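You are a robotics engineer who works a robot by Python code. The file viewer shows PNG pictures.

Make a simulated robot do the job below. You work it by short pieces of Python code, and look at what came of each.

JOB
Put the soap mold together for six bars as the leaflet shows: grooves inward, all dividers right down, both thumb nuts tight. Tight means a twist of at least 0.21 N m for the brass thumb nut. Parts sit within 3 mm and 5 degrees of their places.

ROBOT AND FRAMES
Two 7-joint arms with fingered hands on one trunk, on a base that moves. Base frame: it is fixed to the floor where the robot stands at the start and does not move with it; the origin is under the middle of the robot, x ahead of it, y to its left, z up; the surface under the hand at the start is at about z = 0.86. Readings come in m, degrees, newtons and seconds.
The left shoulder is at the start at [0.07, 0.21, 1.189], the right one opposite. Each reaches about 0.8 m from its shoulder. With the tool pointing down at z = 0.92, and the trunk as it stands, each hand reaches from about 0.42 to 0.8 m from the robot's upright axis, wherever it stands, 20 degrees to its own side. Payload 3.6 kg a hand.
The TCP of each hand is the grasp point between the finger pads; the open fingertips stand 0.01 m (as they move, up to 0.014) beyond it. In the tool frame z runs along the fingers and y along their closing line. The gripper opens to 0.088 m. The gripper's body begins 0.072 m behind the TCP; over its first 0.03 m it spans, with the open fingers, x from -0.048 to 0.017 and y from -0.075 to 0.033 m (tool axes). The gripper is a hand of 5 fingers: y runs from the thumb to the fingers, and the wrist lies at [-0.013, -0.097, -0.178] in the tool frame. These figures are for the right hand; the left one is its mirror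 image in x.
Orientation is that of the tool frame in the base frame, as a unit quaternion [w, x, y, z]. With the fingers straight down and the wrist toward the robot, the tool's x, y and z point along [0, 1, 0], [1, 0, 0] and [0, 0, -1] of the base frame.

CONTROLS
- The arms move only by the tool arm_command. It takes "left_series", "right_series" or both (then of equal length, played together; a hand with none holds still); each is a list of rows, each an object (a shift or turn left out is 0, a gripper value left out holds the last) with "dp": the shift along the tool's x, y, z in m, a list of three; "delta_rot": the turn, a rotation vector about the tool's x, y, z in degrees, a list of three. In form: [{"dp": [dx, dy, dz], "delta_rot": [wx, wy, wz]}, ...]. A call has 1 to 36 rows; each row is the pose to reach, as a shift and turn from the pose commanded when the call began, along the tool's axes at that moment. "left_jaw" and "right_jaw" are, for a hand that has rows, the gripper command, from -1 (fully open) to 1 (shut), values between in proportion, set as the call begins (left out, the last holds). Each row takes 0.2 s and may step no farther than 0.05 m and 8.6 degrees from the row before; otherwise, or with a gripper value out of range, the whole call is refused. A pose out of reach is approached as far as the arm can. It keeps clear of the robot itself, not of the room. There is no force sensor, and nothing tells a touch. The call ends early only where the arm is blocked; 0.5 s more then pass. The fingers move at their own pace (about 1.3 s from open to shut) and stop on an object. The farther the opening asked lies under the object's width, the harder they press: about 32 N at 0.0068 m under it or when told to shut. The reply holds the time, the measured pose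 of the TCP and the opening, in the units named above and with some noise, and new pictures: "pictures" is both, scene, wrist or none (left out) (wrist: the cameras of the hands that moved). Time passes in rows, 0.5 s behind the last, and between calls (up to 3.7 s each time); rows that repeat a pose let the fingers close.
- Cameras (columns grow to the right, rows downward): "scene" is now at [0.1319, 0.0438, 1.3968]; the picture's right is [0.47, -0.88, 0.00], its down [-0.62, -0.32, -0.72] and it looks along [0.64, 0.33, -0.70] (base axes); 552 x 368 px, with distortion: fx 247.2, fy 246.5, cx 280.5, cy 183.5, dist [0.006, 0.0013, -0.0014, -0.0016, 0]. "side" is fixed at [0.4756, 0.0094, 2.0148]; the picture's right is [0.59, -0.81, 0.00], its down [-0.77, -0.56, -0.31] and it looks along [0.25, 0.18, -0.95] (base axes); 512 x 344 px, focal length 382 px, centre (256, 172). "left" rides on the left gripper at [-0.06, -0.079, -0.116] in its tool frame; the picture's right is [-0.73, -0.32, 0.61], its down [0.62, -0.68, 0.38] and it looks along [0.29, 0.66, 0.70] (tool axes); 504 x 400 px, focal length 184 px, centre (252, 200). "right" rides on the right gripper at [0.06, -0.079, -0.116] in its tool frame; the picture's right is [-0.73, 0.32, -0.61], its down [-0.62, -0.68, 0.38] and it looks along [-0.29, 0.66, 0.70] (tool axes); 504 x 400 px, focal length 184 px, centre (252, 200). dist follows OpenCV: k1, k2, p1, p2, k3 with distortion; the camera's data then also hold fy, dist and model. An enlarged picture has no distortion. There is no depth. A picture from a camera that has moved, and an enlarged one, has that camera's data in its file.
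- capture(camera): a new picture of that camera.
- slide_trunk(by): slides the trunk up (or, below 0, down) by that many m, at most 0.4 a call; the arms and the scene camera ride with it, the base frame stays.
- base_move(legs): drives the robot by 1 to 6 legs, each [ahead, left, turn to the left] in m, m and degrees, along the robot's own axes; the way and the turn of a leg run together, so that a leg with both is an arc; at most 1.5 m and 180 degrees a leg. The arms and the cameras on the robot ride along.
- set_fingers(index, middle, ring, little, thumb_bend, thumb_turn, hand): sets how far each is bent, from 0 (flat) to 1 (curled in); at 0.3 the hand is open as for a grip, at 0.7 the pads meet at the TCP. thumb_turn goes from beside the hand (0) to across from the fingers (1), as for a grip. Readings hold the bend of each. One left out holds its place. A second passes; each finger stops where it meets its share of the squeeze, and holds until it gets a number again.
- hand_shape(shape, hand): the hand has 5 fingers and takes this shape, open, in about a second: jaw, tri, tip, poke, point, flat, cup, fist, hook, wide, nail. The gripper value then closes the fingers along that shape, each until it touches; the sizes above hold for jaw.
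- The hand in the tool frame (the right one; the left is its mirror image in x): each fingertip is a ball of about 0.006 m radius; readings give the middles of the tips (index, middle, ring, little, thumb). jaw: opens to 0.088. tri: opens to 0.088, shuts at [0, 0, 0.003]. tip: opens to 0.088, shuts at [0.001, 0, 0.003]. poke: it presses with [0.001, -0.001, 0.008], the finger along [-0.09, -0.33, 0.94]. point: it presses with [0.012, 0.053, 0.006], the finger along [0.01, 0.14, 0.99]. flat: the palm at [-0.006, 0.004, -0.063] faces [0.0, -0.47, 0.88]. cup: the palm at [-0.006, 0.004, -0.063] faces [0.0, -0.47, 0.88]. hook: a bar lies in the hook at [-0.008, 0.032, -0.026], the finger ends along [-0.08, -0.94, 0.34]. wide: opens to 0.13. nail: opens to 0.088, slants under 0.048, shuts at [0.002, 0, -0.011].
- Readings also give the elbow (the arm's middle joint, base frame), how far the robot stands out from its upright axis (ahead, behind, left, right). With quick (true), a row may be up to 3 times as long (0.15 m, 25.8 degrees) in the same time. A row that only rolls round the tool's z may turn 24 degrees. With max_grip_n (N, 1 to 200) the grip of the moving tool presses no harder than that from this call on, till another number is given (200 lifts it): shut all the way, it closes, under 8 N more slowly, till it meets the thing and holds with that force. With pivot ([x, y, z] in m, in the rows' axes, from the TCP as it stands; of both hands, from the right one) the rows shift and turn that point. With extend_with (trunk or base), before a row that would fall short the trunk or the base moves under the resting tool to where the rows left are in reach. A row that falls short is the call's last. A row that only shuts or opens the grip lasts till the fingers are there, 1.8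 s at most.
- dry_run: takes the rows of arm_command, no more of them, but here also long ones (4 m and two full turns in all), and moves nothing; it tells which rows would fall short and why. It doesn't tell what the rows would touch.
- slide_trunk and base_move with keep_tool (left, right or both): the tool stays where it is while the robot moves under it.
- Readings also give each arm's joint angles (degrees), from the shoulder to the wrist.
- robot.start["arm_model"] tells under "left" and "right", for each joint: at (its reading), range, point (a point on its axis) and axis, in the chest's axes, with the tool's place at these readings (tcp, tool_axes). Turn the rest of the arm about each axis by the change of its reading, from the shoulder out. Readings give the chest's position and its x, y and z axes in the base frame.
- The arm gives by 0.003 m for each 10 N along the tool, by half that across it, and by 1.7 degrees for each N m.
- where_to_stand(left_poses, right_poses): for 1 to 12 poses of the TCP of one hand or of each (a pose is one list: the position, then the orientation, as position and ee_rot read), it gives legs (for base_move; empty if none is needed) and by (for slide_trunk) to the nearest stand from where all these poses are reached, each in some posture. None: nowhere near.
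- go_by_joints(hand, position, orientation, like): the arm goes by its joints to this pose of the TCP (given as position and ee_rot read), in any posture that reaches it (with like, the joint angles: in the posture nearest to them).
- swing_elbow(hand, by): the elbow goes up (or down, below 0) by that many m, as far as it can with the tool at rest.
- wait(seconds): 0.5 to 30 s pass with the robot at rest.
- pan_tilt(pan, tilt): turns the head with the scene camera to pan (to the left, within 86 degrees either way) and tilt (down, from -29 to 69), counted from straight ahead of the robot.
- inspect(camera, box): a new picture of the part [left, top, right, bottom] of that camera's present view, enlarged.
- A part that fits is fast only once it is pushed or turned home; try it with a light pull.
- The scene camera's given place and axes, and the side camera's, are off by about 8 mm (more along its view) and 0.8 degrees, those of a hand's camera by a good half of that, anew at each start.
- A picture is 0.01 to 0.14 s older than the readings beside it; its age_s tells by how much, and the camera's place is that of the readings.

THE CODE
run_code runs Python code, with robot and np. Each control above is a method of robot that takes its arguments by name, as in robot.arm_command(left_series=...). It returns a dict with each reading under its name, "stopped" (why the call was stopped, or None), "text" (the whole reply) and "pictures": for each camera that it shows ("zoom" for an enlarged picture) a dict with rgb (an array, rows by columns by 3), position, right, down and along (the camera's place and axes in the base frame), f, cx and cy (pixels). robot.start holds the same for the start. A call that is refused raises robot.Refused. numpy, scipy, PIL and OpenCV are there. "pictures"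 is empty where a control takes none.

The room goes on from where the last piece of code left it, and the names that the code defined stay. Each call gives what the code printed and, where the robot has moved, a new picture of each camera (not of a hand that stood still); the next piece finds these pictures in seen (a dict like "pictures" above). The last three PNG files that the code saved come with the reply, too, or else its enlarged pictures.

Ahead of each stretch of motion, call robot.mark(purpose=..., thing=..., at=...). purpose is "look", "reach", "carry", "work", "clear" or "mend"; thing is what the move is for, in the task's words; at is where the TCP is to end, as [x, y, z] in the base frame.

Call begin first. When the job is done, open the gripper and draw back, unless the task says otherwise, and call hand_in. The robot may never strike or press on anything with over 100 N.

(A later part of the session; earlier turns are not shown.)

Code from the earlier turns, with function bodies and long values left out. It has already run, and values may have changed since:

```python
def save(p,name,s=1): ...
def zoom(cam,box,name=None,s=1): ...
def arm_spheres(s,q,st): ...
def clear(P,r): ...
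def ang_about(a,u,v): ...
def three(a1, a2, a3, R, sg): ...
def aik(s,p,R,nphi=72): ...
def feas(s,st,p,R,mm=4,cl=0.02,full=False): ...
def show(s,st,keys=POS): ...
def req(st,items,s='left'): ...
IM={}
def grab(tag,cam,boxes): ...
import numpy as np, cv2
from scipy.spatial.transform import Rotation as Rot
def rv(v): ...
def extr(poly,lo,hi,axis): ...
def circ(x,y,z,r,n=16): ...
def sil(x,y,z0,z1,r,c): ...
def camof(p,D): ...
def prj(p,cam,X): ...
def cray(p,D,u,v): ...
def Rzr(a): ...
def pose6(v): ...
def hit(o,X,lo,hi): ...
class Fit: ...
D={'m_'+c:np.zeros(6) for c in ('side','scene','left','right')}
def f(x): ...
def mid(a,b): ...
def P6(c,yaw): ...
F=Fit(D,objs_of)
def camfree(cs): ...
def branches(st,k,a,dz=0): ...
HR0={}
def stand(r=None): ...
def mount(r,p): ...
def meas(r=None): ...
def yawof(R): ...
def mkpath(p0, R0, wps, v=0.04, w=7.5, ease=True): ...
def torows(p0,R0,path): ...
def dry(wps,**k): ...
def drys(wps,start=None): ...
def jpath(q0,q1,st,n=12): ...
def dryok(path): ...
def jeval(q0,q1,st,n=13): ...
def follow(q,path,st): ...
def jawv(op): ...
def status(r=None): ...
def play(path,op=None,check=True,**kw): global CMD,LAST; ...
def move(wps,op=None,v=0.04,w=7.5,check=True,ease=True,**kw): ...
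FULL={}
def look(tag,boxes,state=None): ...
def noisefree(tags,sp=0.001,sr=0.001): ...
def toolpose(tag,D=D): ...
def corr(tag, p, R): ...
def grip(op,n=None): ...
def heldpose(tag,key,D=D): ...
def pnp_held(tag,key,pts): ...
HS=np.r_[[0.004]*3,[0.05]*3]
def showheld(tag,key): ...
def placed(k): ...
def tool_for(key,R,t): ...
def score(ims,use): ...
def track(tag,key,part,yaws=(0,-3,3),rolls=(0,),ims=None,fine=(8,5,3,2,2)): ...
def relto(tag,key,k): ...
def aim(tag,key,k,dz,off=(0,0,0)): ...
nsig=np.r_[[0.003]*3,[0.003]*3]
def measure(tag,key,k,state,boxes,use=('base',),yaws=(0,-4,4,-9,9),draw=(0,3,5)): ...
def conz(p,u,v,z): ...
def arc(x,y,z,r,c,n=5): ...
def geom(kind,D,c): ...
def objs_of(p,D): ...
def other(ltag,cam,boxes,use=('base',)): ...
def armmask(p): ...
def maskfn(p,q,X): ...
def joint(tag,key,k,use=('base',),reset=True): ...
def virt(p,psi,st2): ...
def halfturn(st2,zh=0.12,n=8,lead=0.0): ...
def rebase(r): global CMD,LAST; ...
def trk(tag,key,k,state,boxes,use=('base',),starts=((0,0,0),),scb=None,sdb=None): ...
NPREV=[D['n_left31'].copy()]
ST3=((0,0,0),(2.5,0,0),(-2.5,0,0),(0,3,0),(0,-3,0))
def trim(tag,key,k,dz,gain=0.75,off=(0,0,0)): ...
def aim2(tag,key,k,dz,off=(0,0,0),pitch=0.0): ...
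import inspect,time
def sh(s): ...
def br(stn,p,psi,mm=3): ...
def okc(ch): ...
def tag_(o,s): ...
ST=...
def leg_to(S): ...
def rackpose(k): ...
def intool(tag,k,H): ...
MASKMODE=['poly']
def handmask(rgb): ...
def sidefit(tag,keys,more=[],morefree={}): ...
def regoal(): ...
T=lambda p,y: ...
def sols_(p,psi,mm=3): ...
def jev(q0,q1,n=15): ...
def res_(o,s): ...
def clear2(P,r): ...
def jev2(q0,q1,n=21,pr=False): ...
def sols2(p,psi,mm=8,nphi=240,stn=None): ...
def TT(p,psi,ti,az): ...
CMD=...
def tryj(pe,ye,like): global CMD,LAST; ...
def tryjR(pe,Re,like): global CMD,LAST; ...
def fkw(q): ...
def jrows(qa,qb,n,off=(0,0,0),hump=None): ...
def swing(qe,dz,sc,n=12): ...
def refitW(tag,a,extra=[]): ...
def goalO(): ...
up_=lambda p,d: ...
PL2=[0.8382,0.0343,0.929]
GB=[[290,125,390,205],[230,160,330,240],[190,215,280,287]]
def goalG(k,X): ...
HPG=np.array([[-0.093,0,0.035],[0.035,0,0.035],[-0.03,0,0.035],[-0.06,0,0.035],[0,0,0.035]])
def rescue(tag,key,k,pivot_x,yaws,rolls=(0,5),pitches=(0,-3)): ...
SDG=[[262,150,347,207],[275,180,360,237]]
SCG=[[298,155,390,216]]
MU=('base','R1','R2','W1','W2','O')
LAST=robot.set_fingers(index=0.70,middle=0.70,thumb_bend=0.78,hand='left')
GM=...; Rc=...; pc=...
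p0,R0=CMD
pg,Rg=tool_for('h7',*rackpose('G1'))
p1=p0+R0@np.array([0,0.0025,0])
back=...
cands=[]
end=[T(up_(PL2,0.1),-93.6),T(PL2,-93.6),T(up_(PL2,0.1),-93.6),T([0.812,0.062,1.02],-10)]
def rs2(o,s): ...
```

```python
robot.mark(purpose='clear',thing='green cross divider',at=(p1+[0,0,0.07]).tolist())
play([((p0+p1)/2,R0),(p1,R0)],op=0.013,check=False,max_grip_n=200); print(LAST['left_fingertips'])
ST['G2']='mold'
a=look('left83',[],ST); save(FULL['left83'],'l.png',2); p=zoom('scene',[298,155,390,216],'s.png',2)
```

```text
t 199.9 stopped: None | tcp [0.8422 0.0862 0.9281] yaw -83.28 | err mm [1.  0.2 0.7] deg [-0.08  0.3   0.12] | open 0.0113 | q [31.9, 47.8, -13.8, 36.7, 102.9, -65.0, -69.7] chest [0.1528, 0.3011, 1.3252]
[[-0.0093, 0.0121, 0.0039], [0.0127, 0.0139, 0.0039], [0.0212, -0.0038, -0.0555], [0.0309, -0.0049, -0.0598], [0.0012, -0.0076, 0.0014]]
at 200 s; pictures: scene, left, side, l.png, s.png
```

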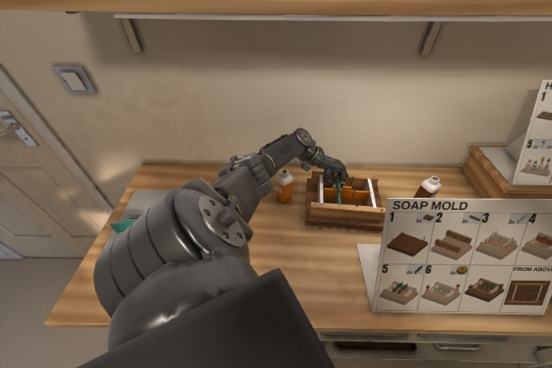

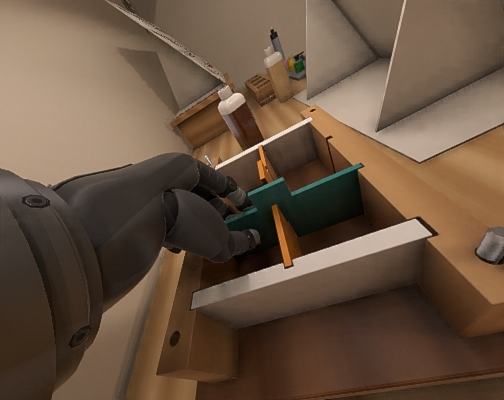

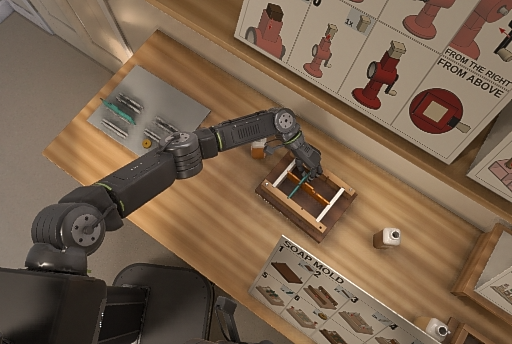

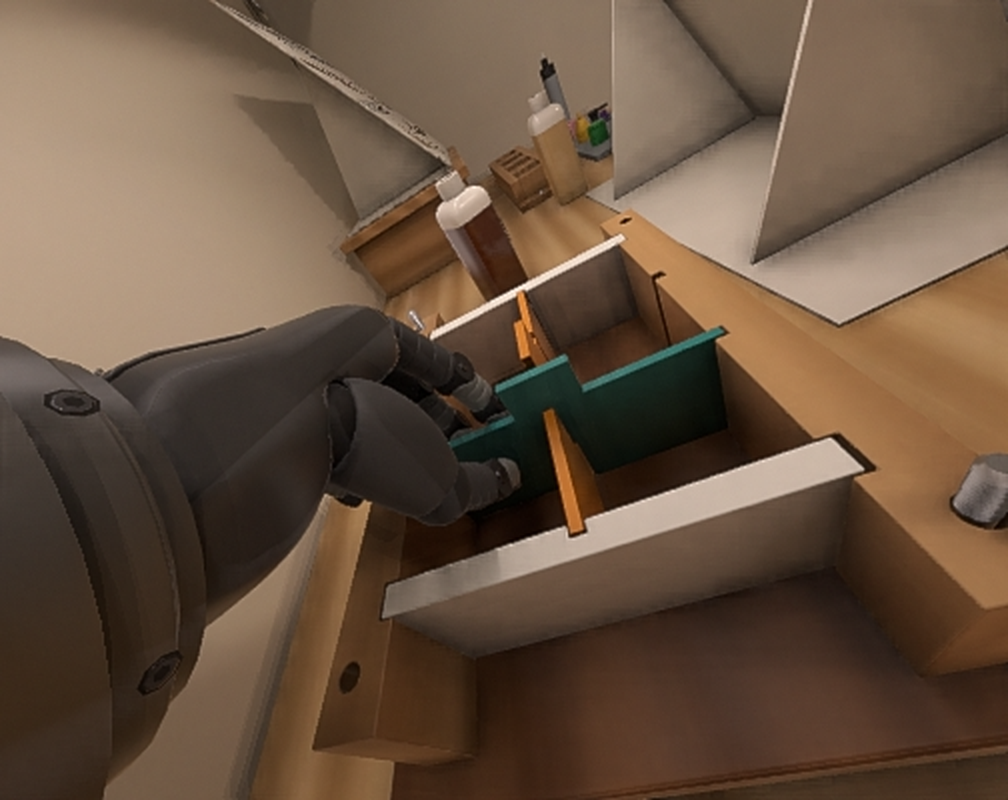

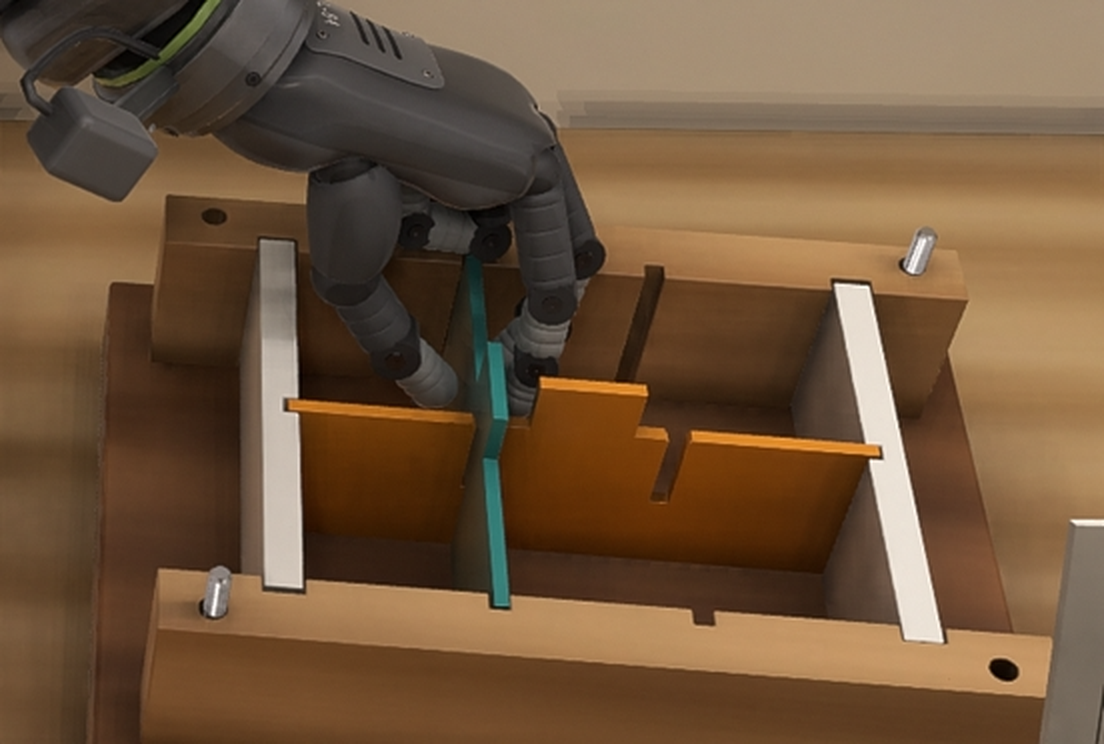

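```python
p1,R0=CMD
robot.mark(purpose='reach',thing='second green cross divider',at=pg.tolist())
wps=[(p1+[0,0,0.07],R0),T((0.78,0.20,1.06),-60),T((0.735,0.42,1.05),-30),(pg+[0.002,-0.01,0.09],Rg),(pg+[0.001,0,0.055],Rg)]
path=[(p1+[0,0,0.001],R0),(p1+[0,0,0.006],R0)]+mkpath(p1+[0,0,0.006],R0,wps,v=0.045,w=7.5)
o,s=okc(path+back[:2]+[T((0.75,0.42,1.05),-45),T((0.78,0.20,1.06),-70)]+end); print(len(path),s)
if o and play(path,op=0.018):
    print(LAST['left_elbow'],LAST['left_fingertips']); MASKMODE[0]='auto'
    a=look('left84',[],ST); save(FULL['left84'],'l.png',2)
```

```text
22 every row is in reach
t 205.4 stopped: None | tcp [0.6716 0.7351 0.9596] yaw 2.59 | err mm [-2.5  0.1 -1.6] deg [-0.33  0.16  0.33] | open 0.0173 | q [67.0, 136.7, -147.0, 84.0, 64.3, 20.2, 50.7] chest [0.152, 0.304, 1.3237]
[0.4566, 0.6366, 1.3834] [[-0.0071, 0.0142, 0.0028], [0.0071, 0.0148, 0.0039], [0.0205, -0.006, -0.0458], [0.0301, -0.0078, -0.0523], [-0.0002, -0.0159, 0.0031]]
at 205 s; pictures: scene, left, side, l.png
```

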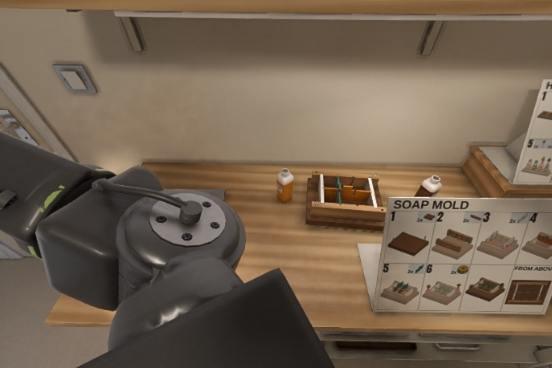

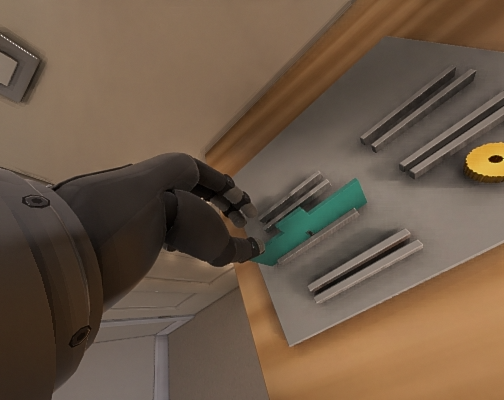

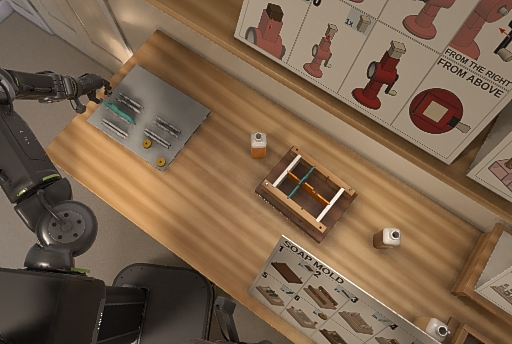

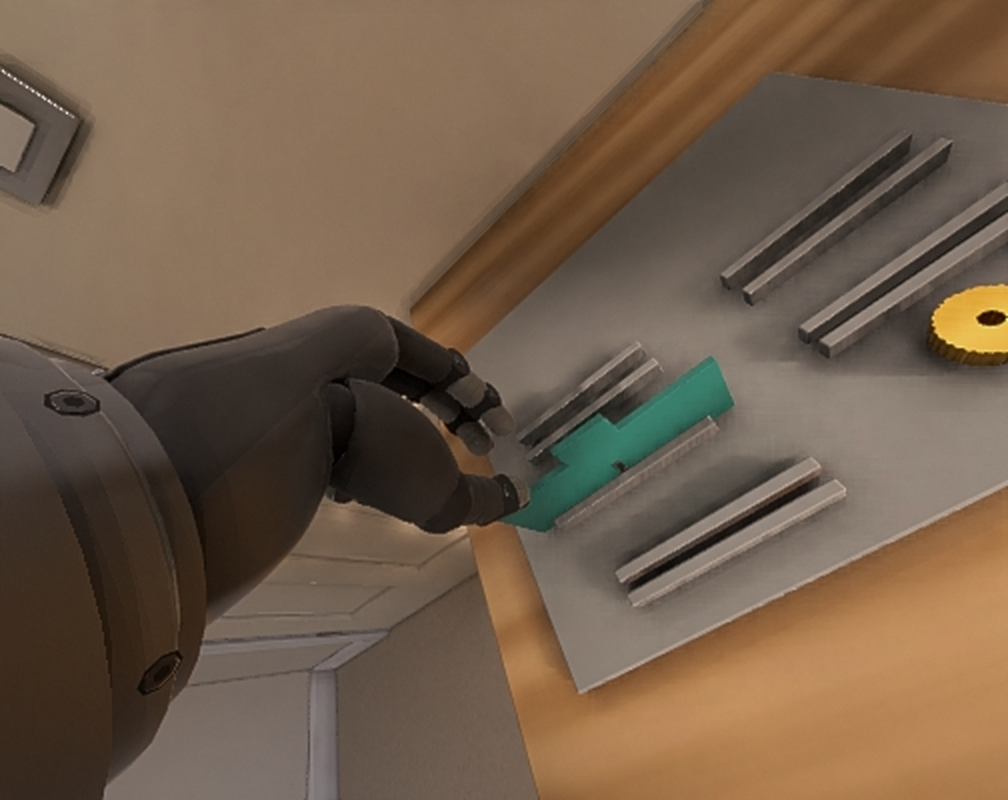

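```python
a=grab('left84','left',[[280,170,380,250],[240,200,340,280],[440,125,504,195],[250,270,380,360],[340,20,504,120]])
RK=['G1','N1','N2','tray']
F.run([FULL['left84']],{'n_left84':(np.zeros(6),nsig)},use=RK,rads=(6,4,3,2))
F.run(a,{'n_left84':(np.zeros(6),nsig)},use=RK,rads=(8,5,3,2,2))
print(D['n_left84'],toolpose('left84')[1],CMD[0])
z=sidefit('side84',['R1','R2','W2','W1','O','G2']); goalG('G1',-0.0255)
F.draw(z[3],'b.png')
pc,Rc=corr('left84',pg,Rg); print(pc)
path=mkpath(*CMD,[(pc+[0,0,0.03],Rc),(pc,Rc)],v=0.018)
o,s=okc(path+[(pc+[0,0,0.08],Rc),T((0.75,0.42,1.05),-45),T((0.78,0.20,1.06),-70)]+end); print(s)
if o and play(path):
    a=look('left85',GB+[[280,200,480,330]],ST); D['n_left85']=D['n_left84'].copy()
    F.run([FULL['left85']],{'n_left85':(D['n_left84'].copy(),nsig)},use=RK,rads=(6,4,3,2))
    F.run(a,{'n_left85':(D['n_left84'].copy(),nsig)},use=RK,rads=(8,5,3,2,2))
    e=intool('left85','G1',HR0['h7']); F.draw(FULL['left85'],'a.png')
```

```text
[('left84', 222, 0.22)]
[('left84', 269, 0.19), ('left84', 195, 0.17), ('left84', 118, 0.96), ('left84', 30, 0.31), ('left84', 108, 0.23)]
[ 0.      0.0005 -0.0009  0.0024  0.0016  0.0007] [0.6718 0.7344 0.9583] [0.6741 0.735  0.9612]
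[('side84', 866, 0.15), ('side84', 1020, 0.13), ('side84', 725, 0.17), ('side84', 1033, 0.12)]
R1 [ -0.03 -70.54   0.41] [-0.03 -0.01 -0.08] sd [0.14 0.13 0.2 ]
R2 [ 0.35 69.75  0.16] [180.15  -0.08   0.13] sd [0.17 0.11 0.2 ]
W2 [-79.72   0.09   0.22] [-90.27   0.21  -0.23] sd [0.13 0.35 0.3 ]
W1 [80.25 -0.68  0.54] [89.91 -0.01  0.04] sd [0.14 0.33 0.3 ]
O [-0.06 -0.5   0.41] [-0.25 -0.04 -0.04] sd [0.23 0.14 0.3 ]
G2 [26.66 -0.17  0.4 ] [-90.19   0.89  -0.04] sd [0.16 0.36 0.3 ]
G1 grooves [-25.3288  -0.4225] slot [-25.5842  -0.3585] [-0.0254 -0.0004  0.0004 -1.5739  0.      0.    ]
[0.6755 0.7356 0.909 ]
row 8, 9, 10 (row 8: joint 1 at its end (1 is at the shoulder); short by 0.009 m and 1.0 degrees; another posture of the arm reaches the last pose; with extend_with the robot looks for a place from which the rows are in reach)
at 205 s; pictures: scene, side, b.png
```

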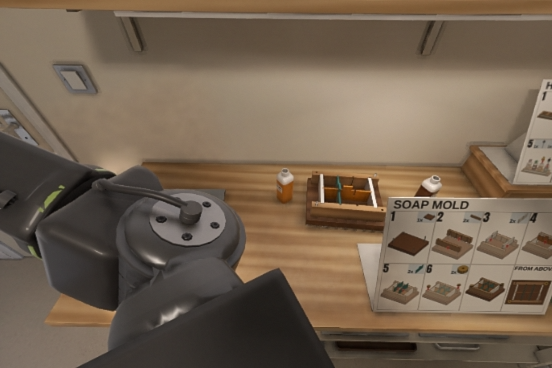

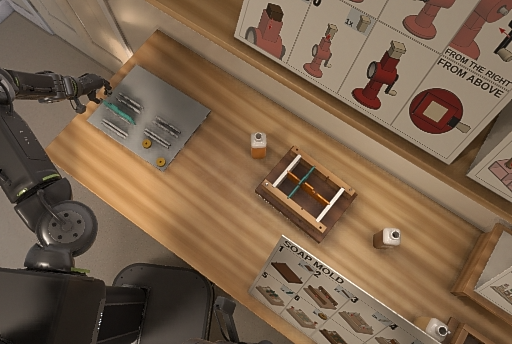

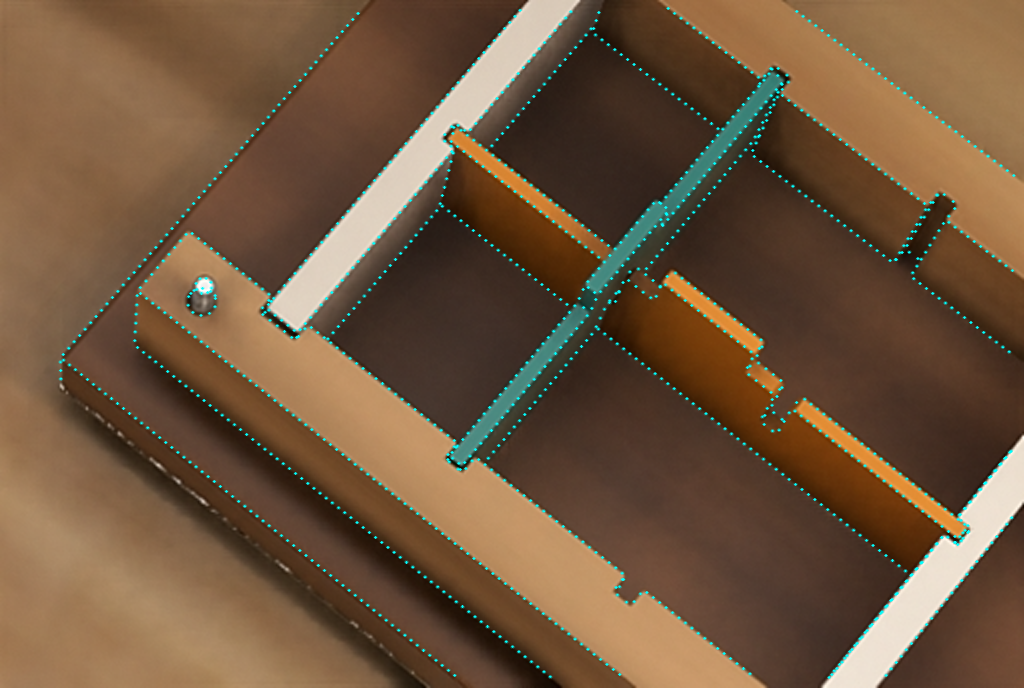

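```python
print(len(path),okc(path+[(pc+[0,0,0.08],Rc)])[1][:80])
for (vc,yc),(vd,yd) in [(((0.73,0.42,1.05),-25),((0.78,0.20,1.06),-55)),(((0.72,0.40,1.06),-5),((0.77,0.20,1.07),-20)),(((0.73,0.40,1.06),-15),((0.775,0.20,1.07),-45)),(((0.78,0.45,1.06),-30),((0.80,0.25,1.07),-45)),(((0.76,0.45,1.05),-60),((0.78,0.20,1.06),-85)),(((0.70,0.45,1.03),-30),((0.76,0.20,1.04),-60)),(((0.70,0.45,1.03),-50),((0.76,0.20,1.04),-75))]:
    print('    ',vc,yc,yd,rs2(*okc(path+[(pc+[0,0,0.08],Rc),T(vc,yc),T(vd,yd)]+end)))
```

```text
4 every row is in reach
     (0.73, 0.42, 1.05) -25 -55 OK
     (0.72, 0.4, 1.06) -5 -20 row 7: joint 2, 5 at its end 
     (0.73, 0.4, 1.06) -15 -45 row 8: joint 1, 5 at its end 
     (0.78, 0.45, 1.06) -30 -45 row 8: joint 1 at its end 
     (0.76, 0.45, 1.05) -60 -85 row 8: joint 1 at its end 
     (0.7, 0.45, 1.03) -30 -60 OK
     (0.7, 0.45, 1.03) -50 -75 row 8: joint 1 at its end
at 205 s; pictures: scene, side
```

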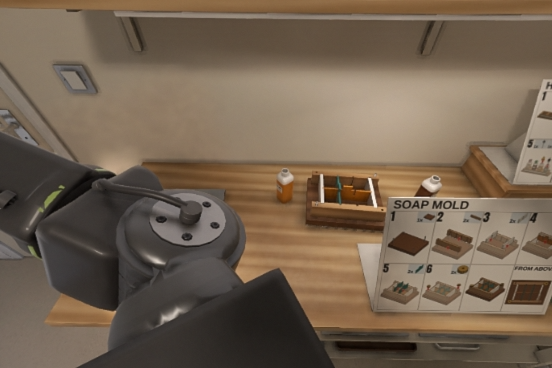

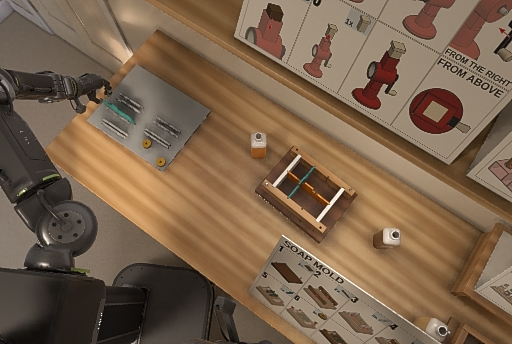

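```python
if play(path,op=0.022):
    a=look('left85',GB+[[280,200,480,330]],ST); D['n_left85']=D['n_left84'].copy()
    F.run([FULL['left85']],{'n_left85':(D['n_left84'].copy(),nsig)},use=RK,rads=(6,4,3,2))
    F.run(a,{'n_left85':(D['n_left84'].copy(),nsig)},use=RK,rads=(8,5,3,2,2))
    e=intool('left85','G1',HR0['h7']); F.draw(FULL['left85'],'a.png')
```

```text
t 207.6 stopped: None | tcp [0.6729 0.7361 0.9088] yaw 2.43 | err mm [-2.6  0.5 -0.2] deg [-0.23 -0.07  0.25] | open 0.0207 | q [86.1, 143.0, -146.8, 76.3, 30.1, 11.8, 70.1] chest [0.1513, 0.3042, 1.3271]
[('left85', 200, 0.24)]
[('left85', 154, 0.25), ('left85', 237, 0.4), ('left85', 23, 0.94), ('left85', 86, 0.08)]
G1 in tool mm [-29.08  -2.53  35.85] deg [ 0.29  0.27 -0.24]
at 208 s; pictures: scene, left, side, a.png
```

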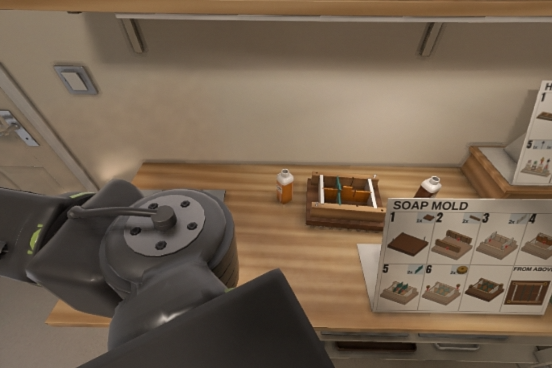

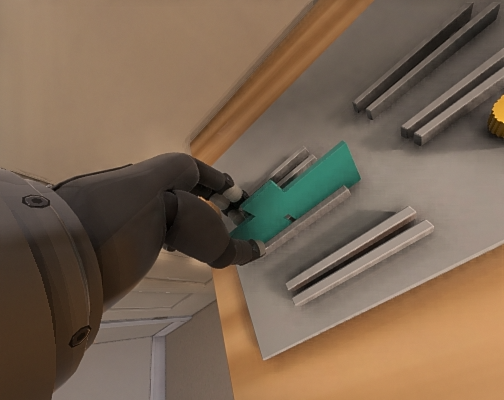

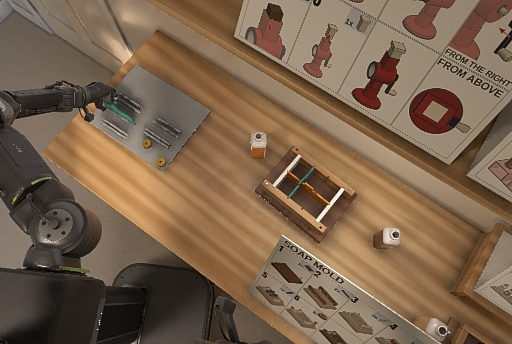

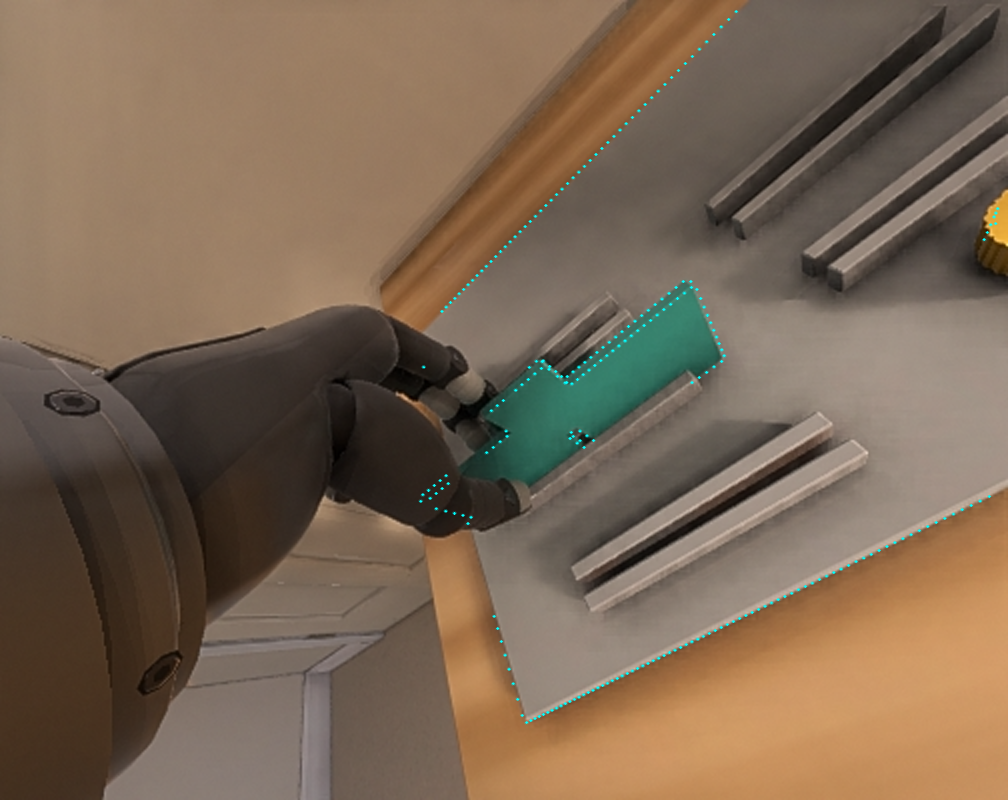

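```python
LAST=robot.set_fingers(index=0.718,middle=0.718,thumb_bend=0.708,hand='left'); status(); print(LAST['left_bend'],LAST['left_fingertips'])
robot.mark(purpose='carry',thing='second green cross divider',at=PL2)
play([(CMD[0]+[0,0,0.003],CMD[1]),(CMD[0]+[0,0,0.006],CMD[1])],check=False); print(LAST['left_fingertips'],LAST['left_bend'])
MASKMODE[0]='poly'
a=look('left86',GB,{**ST,'G1':'h7'}); D['h7']=np.array([-0.029,-0.002,0.0355,0,0,0]); track('left86','h7','G1',yaws=(0,-3,3))
F.draw(a[0],'a.png'); F.draw(a[1],'c.png')
```

```text
t 208.8 stopped: None | tcp [0.6729 0.7361 0.9086] yaw 2.43 | err mm [-2.6  0.5 -0.4] deg [-0.23 -0.07  0.25] | open 0.0002 | q [86.1, 143.0, -146.8, 76.3, 30.1, 11.8, 70.1] chest [0.1514, 0.3043, 1.3271]
[0.71, 0.71, 0.95, 0.96, 0.69, 1.0] [[-0.0047, 0.0046, 0.0015], [0.0102, 0.004, 0.0028], [0.0205, -0.006, -0.0458], [0.0301, -0.0078, -0.0523], [0.0009, -0.0083, 0.0021]]
t 209.6 stopped: None | tcp [0.6722 0.7361 0.9142] yaw 2.43 | err mm [-3.3  0.5 -0.8] deg [-0.23 -0.07  0.25] | open 0.0002 | q [84.9, 143.1, -146.1, 77.1, 30.3, 11.7, 70.3] chest [0.1513, 0.3042, 1.3271]
[[-0.0051, 0.0042, 0.0023], [0.0102, 0.004, 0.0028], [0.0205, -0.006, -0.0458], [0.0301, -0.0078, -0.0523], [-0.0006, -0.008, 0.003]] [0.71, 0.71, 0.95, 0.96, 0.69, 1.0]
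[('left86', 122, 0.16), ('left86', 217, 0.39), ('left86', 48, 0.35)]
h7 in tool mm [-27.16  -1.37  33.49] deg [ 0.63 -1.87  0.67] | world [0.674  0.7084 0.8802] yaw 93.12 up [ 0.0083 -0.0373  0.9993]
at 210 s; pictures: scene, left, side, a.png, c.png
```

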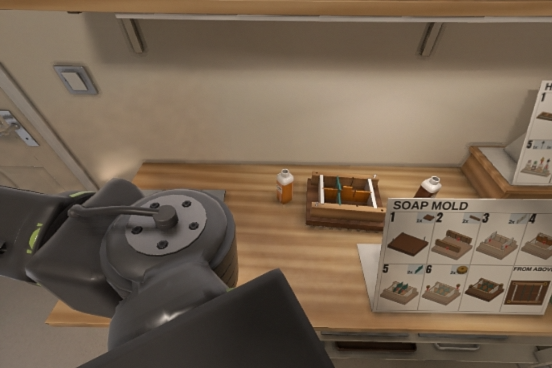

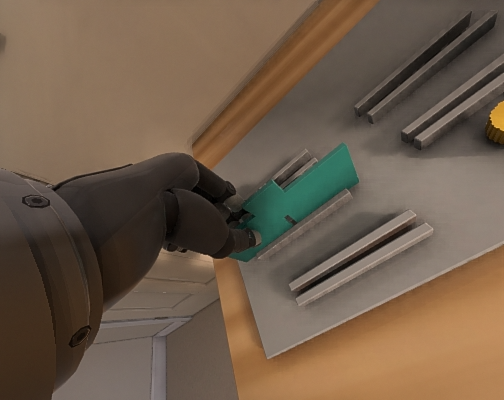

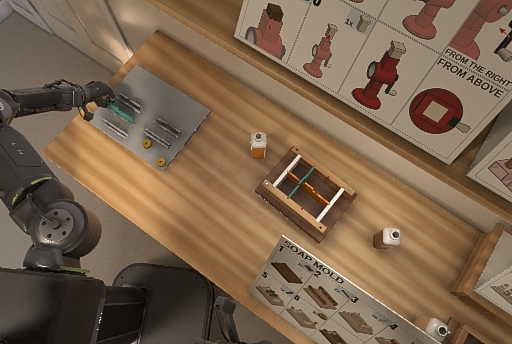

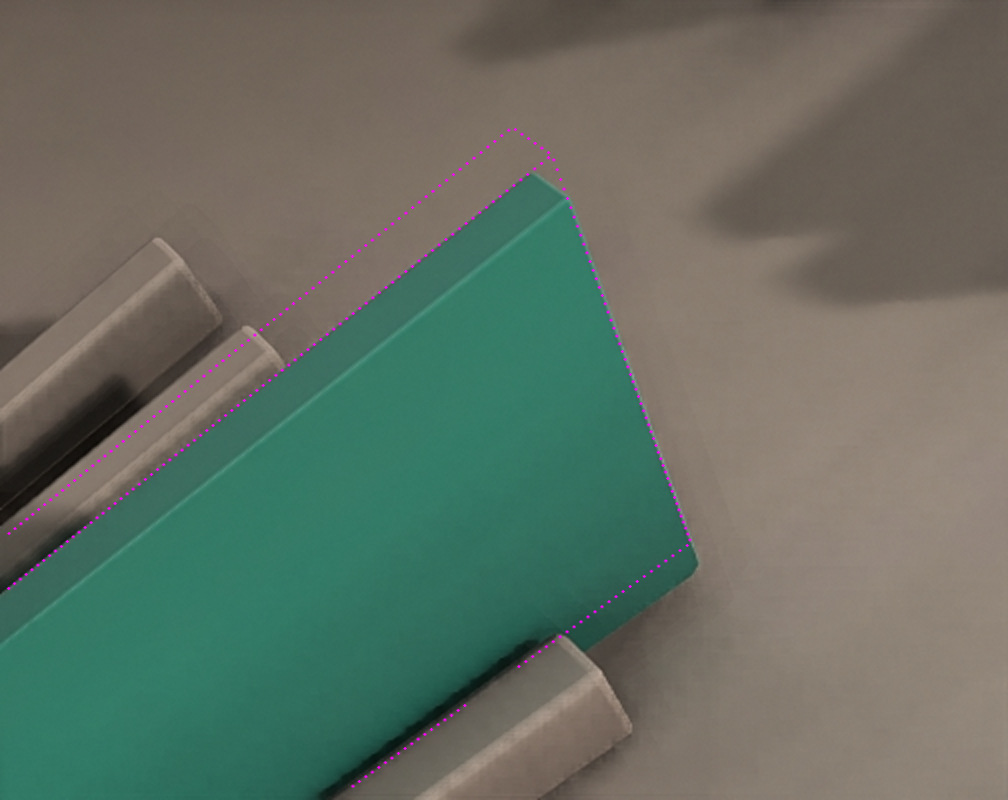

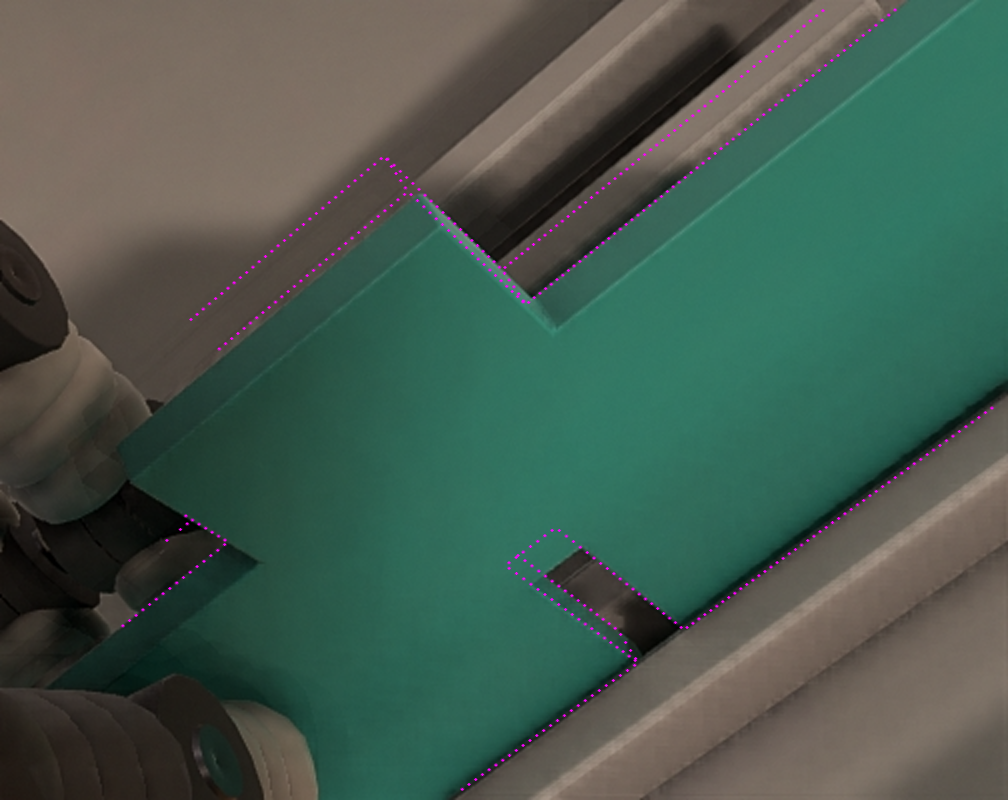

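```python
def multi(tag,key,k,starts,ims=None):
    ims=ims or IM[tag]; x0=D[key].copy(); best=None
    for s in starts:
        D[key]=x0+np.r_[np.array(s[:3])/1000,np.radians(s[3:])]; F.run(ims,{key:(None,HS)},rads=(10,6,3,2,2),use=['H'+k],verbose=False); sc=score(ims,['H'+k])
        if best is None or sc>best[0]: best=(sc,D[key].copy())
    D[key]=best[1]; showheld(tag,key); print('score',best[0])
D['h7']=np.array([-0.028,-0.0025,0.036,0,0,0])
multi('left86','h7','G1',[(0,dy,dz,0,dp,0) for dy in (0,-1.5) for dz in (0,2.5,5) for dp in (0,-2.5)])
F.draw(a[0],'a.png'); F.draw(a[2],'c.png')
```

```text
h7 in tool mm [-26.99  -1.32  38.03] deg [ 0.41 -1.89  0.64] | world [0.6741 0.7085 0.8757] yaw 93.09 up [ 0.0044 -0.0378  0.9993]
score 371.9876252972014
at 210 s; pictures: a.png, c.png
```

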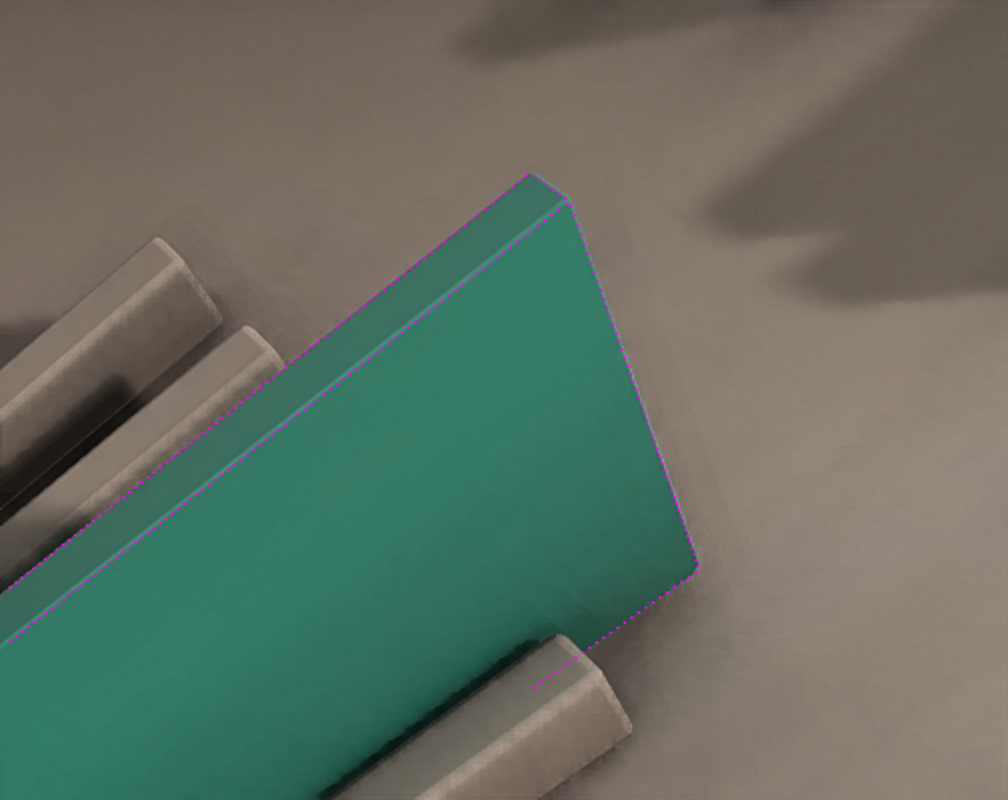

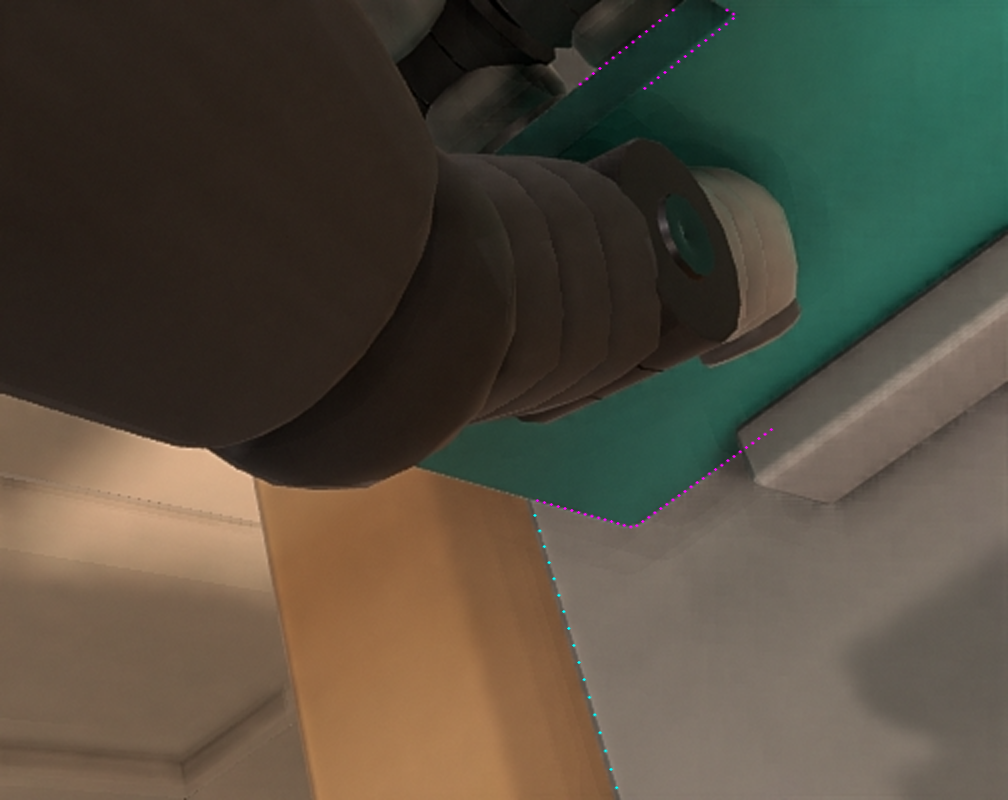

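```python
Rg_,tg_=placed('G1'); pt,Rt=tool_for('h7',Rg_,tg_+[0,0,0.074]); pt=pt-np.array([0.002,0.001,0.0]); print(pt,yawof(Rt))
st=stand(); p0,R0=CMD; sel=None
for (va,ya),(vb,yb) in [(((0.71,0.44,1.05),-27),((0.77,0.20,1.065),-57)),(((0.70,0.45,1.04),-30),((0.765,0.20,1.06),-60)),(((0.73,0.42,1.05),-25),((0.775,0.20,1.065),-55)),(((0.70,0.45,1.04),-20),((0.765,0.20,1.06),-50)),(((0.69,0.45,1.02),-30),((0.755,0.20,1.05),-55))]:
    wps=[(p0+[0,0,0.02],R0),(p0+[0.003,-0.008,0.07],R0),T(va,ya),T(vb,yb),(pt+[-0.004,0.008,0.035],Rt),(pt,Rt)]
    path=mkpath(p0,R0,wps,v=0.04,w=7); o,s=okc(path+[(pt-[0,0,0.075],Rt),(pt,Rt),T([0.812,0.062,1.02],-10)])
    cl=min([clear2(p+HPG@R.T,0.003) for p,R in path[4:-2]]); print(ya,yb,len(path),rs2(o,s),cl)
    if o and cl[0]>0.018: sel=path; break
if sel and play(sel):
    print(LAST['left_fingertips'],LAST['left_elbow'])
    a=look('left87',GB,{**ST,'G1':'h7'}); D['n_left87']=NPREV[0].copy()
    multi('left87','h7','G1',[(0,-dy*0.5,-dp*0.5,dr,dp,dy) for dy in (0,-4,4) for dp in (0,-3) for dr in (0,3)],ims=[FULL['left87']]); F.draw(FULL['left87'],'a.png')
```

```text
[0.8366 0.0323 1.0035] -94.4018271469692
-27 -57 23 row 22: joint 1, 5 at its end  (np.float64(0.03204069987628323), 'bottle')
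-30 -60 23 OK (np.float64(0.028994350381895396), 'bottle')
t 215.5 stopped: None | tcp [0.8392 0.0318 1.0034] yaw -94.00 | err mm [ 2.6 -0.5 -0.1] deg [-0.44  0.18  0.4 ] | open 0.0002 | q [54.9, 58.7, -57.5, 53.7, 106.5, -56.7, -54.2] chest [0.1527, 0.3015, 1.3253]
[[-0.0061, 0.005, 0.0031], [0.0094, 0.0053, 0.0024], [0.0205, -0.006, -0.0458], [0.0301, -0.0078, -0.0523], [0.0003, -0.0068, 0.0019]] [0.6603, 0.3365, 1.2344]
h7 in tool mm [-26.42  -3.4   41.07] deg [-0.94 -5.9   4.16] | world [0.8117 0.0371 0.9617] yaw 0.08 up [-0.0694  0.0319  0.9971]
score 19.809609624540933
at 216 s; pictures: scene, left, side, a.png
```

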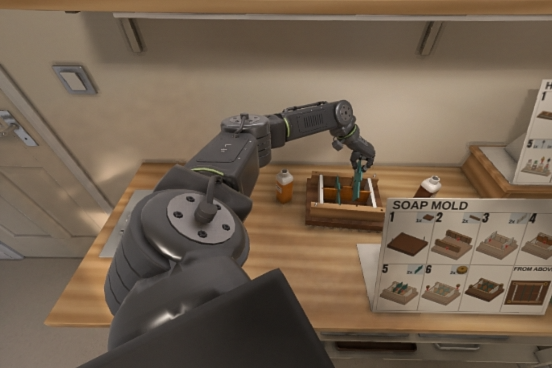

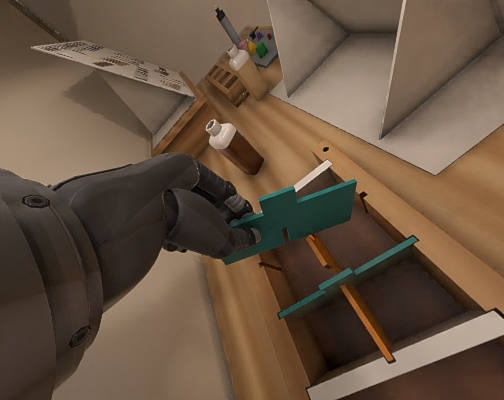

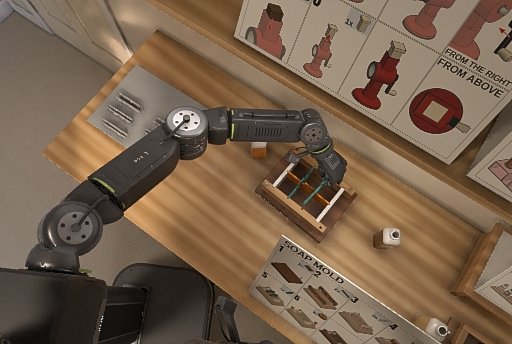

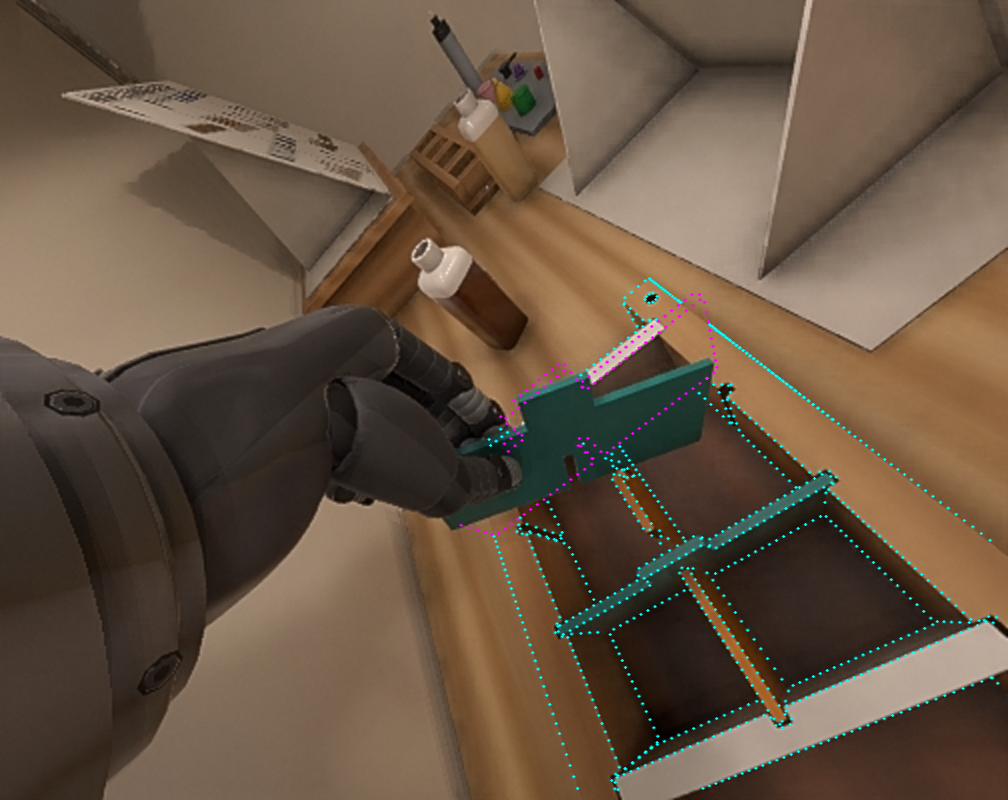

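```python
D['h7']=np.array([-0.027,-0.0013,0.037,0,0,0])
rescue('left87','h7','G1',-0.028,(-4,0,4),rolls=(0,5),pitches=(-14,-18,-22,-26,-30))
GM=[[290,165,380,237],[230,170,330,250],[205,215,295,287],[250,240,400,400],[340,170,480,290],[270,125,360,197]]
SDG=[[280,160,365,217],[270,185,355,242]]; SCG=[[305,155,397,216]]
MU=('base','R1','R2','W1','W2','O','G2')
a,e,b,z=trk('left88','h7','G1',ST,GM,use=MU,starts=((0,0,0),),scb=SCG,sdb=SDG)
F.draw(FULL['left88'],'a.png'); F.draw(b[0],'b.png'); F.draw(z[0],'c.png')
```

```text
h7 in tool mm [-8.57 -5.62 45.93] deg [  6.68 -25.84  -2.72] | world [0.8295 0.0379 0.9562] yaw -8.32 up [-0.4141 -0.0589  0.9083]
89.41488804274027
h7 in tool mm [-8.6  -5.8  45.96] deg [  6.97 -25.84  -2.69] | world [0.8304 0.0376 0.9563] yaw -8.34 up [-0.4131 -0.0649  0.9084]
[('scene_left88', 1087, 0.25)]
[('left88', 598, 0.16), ('left88', 513, 0.21), ('left88', 356, 0.31), ('left88', 884, 0.21), ('left88', 570, 0.26), ('left88', 496, 0.28), ('scene_left88', 1217, 0.24), ('side_left88', 1030, 0.15), ('side_left88', 955, 0.18)]
view [ 0.305  -0.4732 -1.1024] [ 0.0243 -0.0052 -0.0771] sd [0.1191 0.1076 0.0592]
part vs place mm [18.8   2.89 64.73] deg [  6.06 -23.9   -2.98] | ends [array([24.2 ,  7.36, 39.84]), array([13.41, -1.58, 89.63])]
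at 216 s; pictures: a.png, b.png, c.png
```

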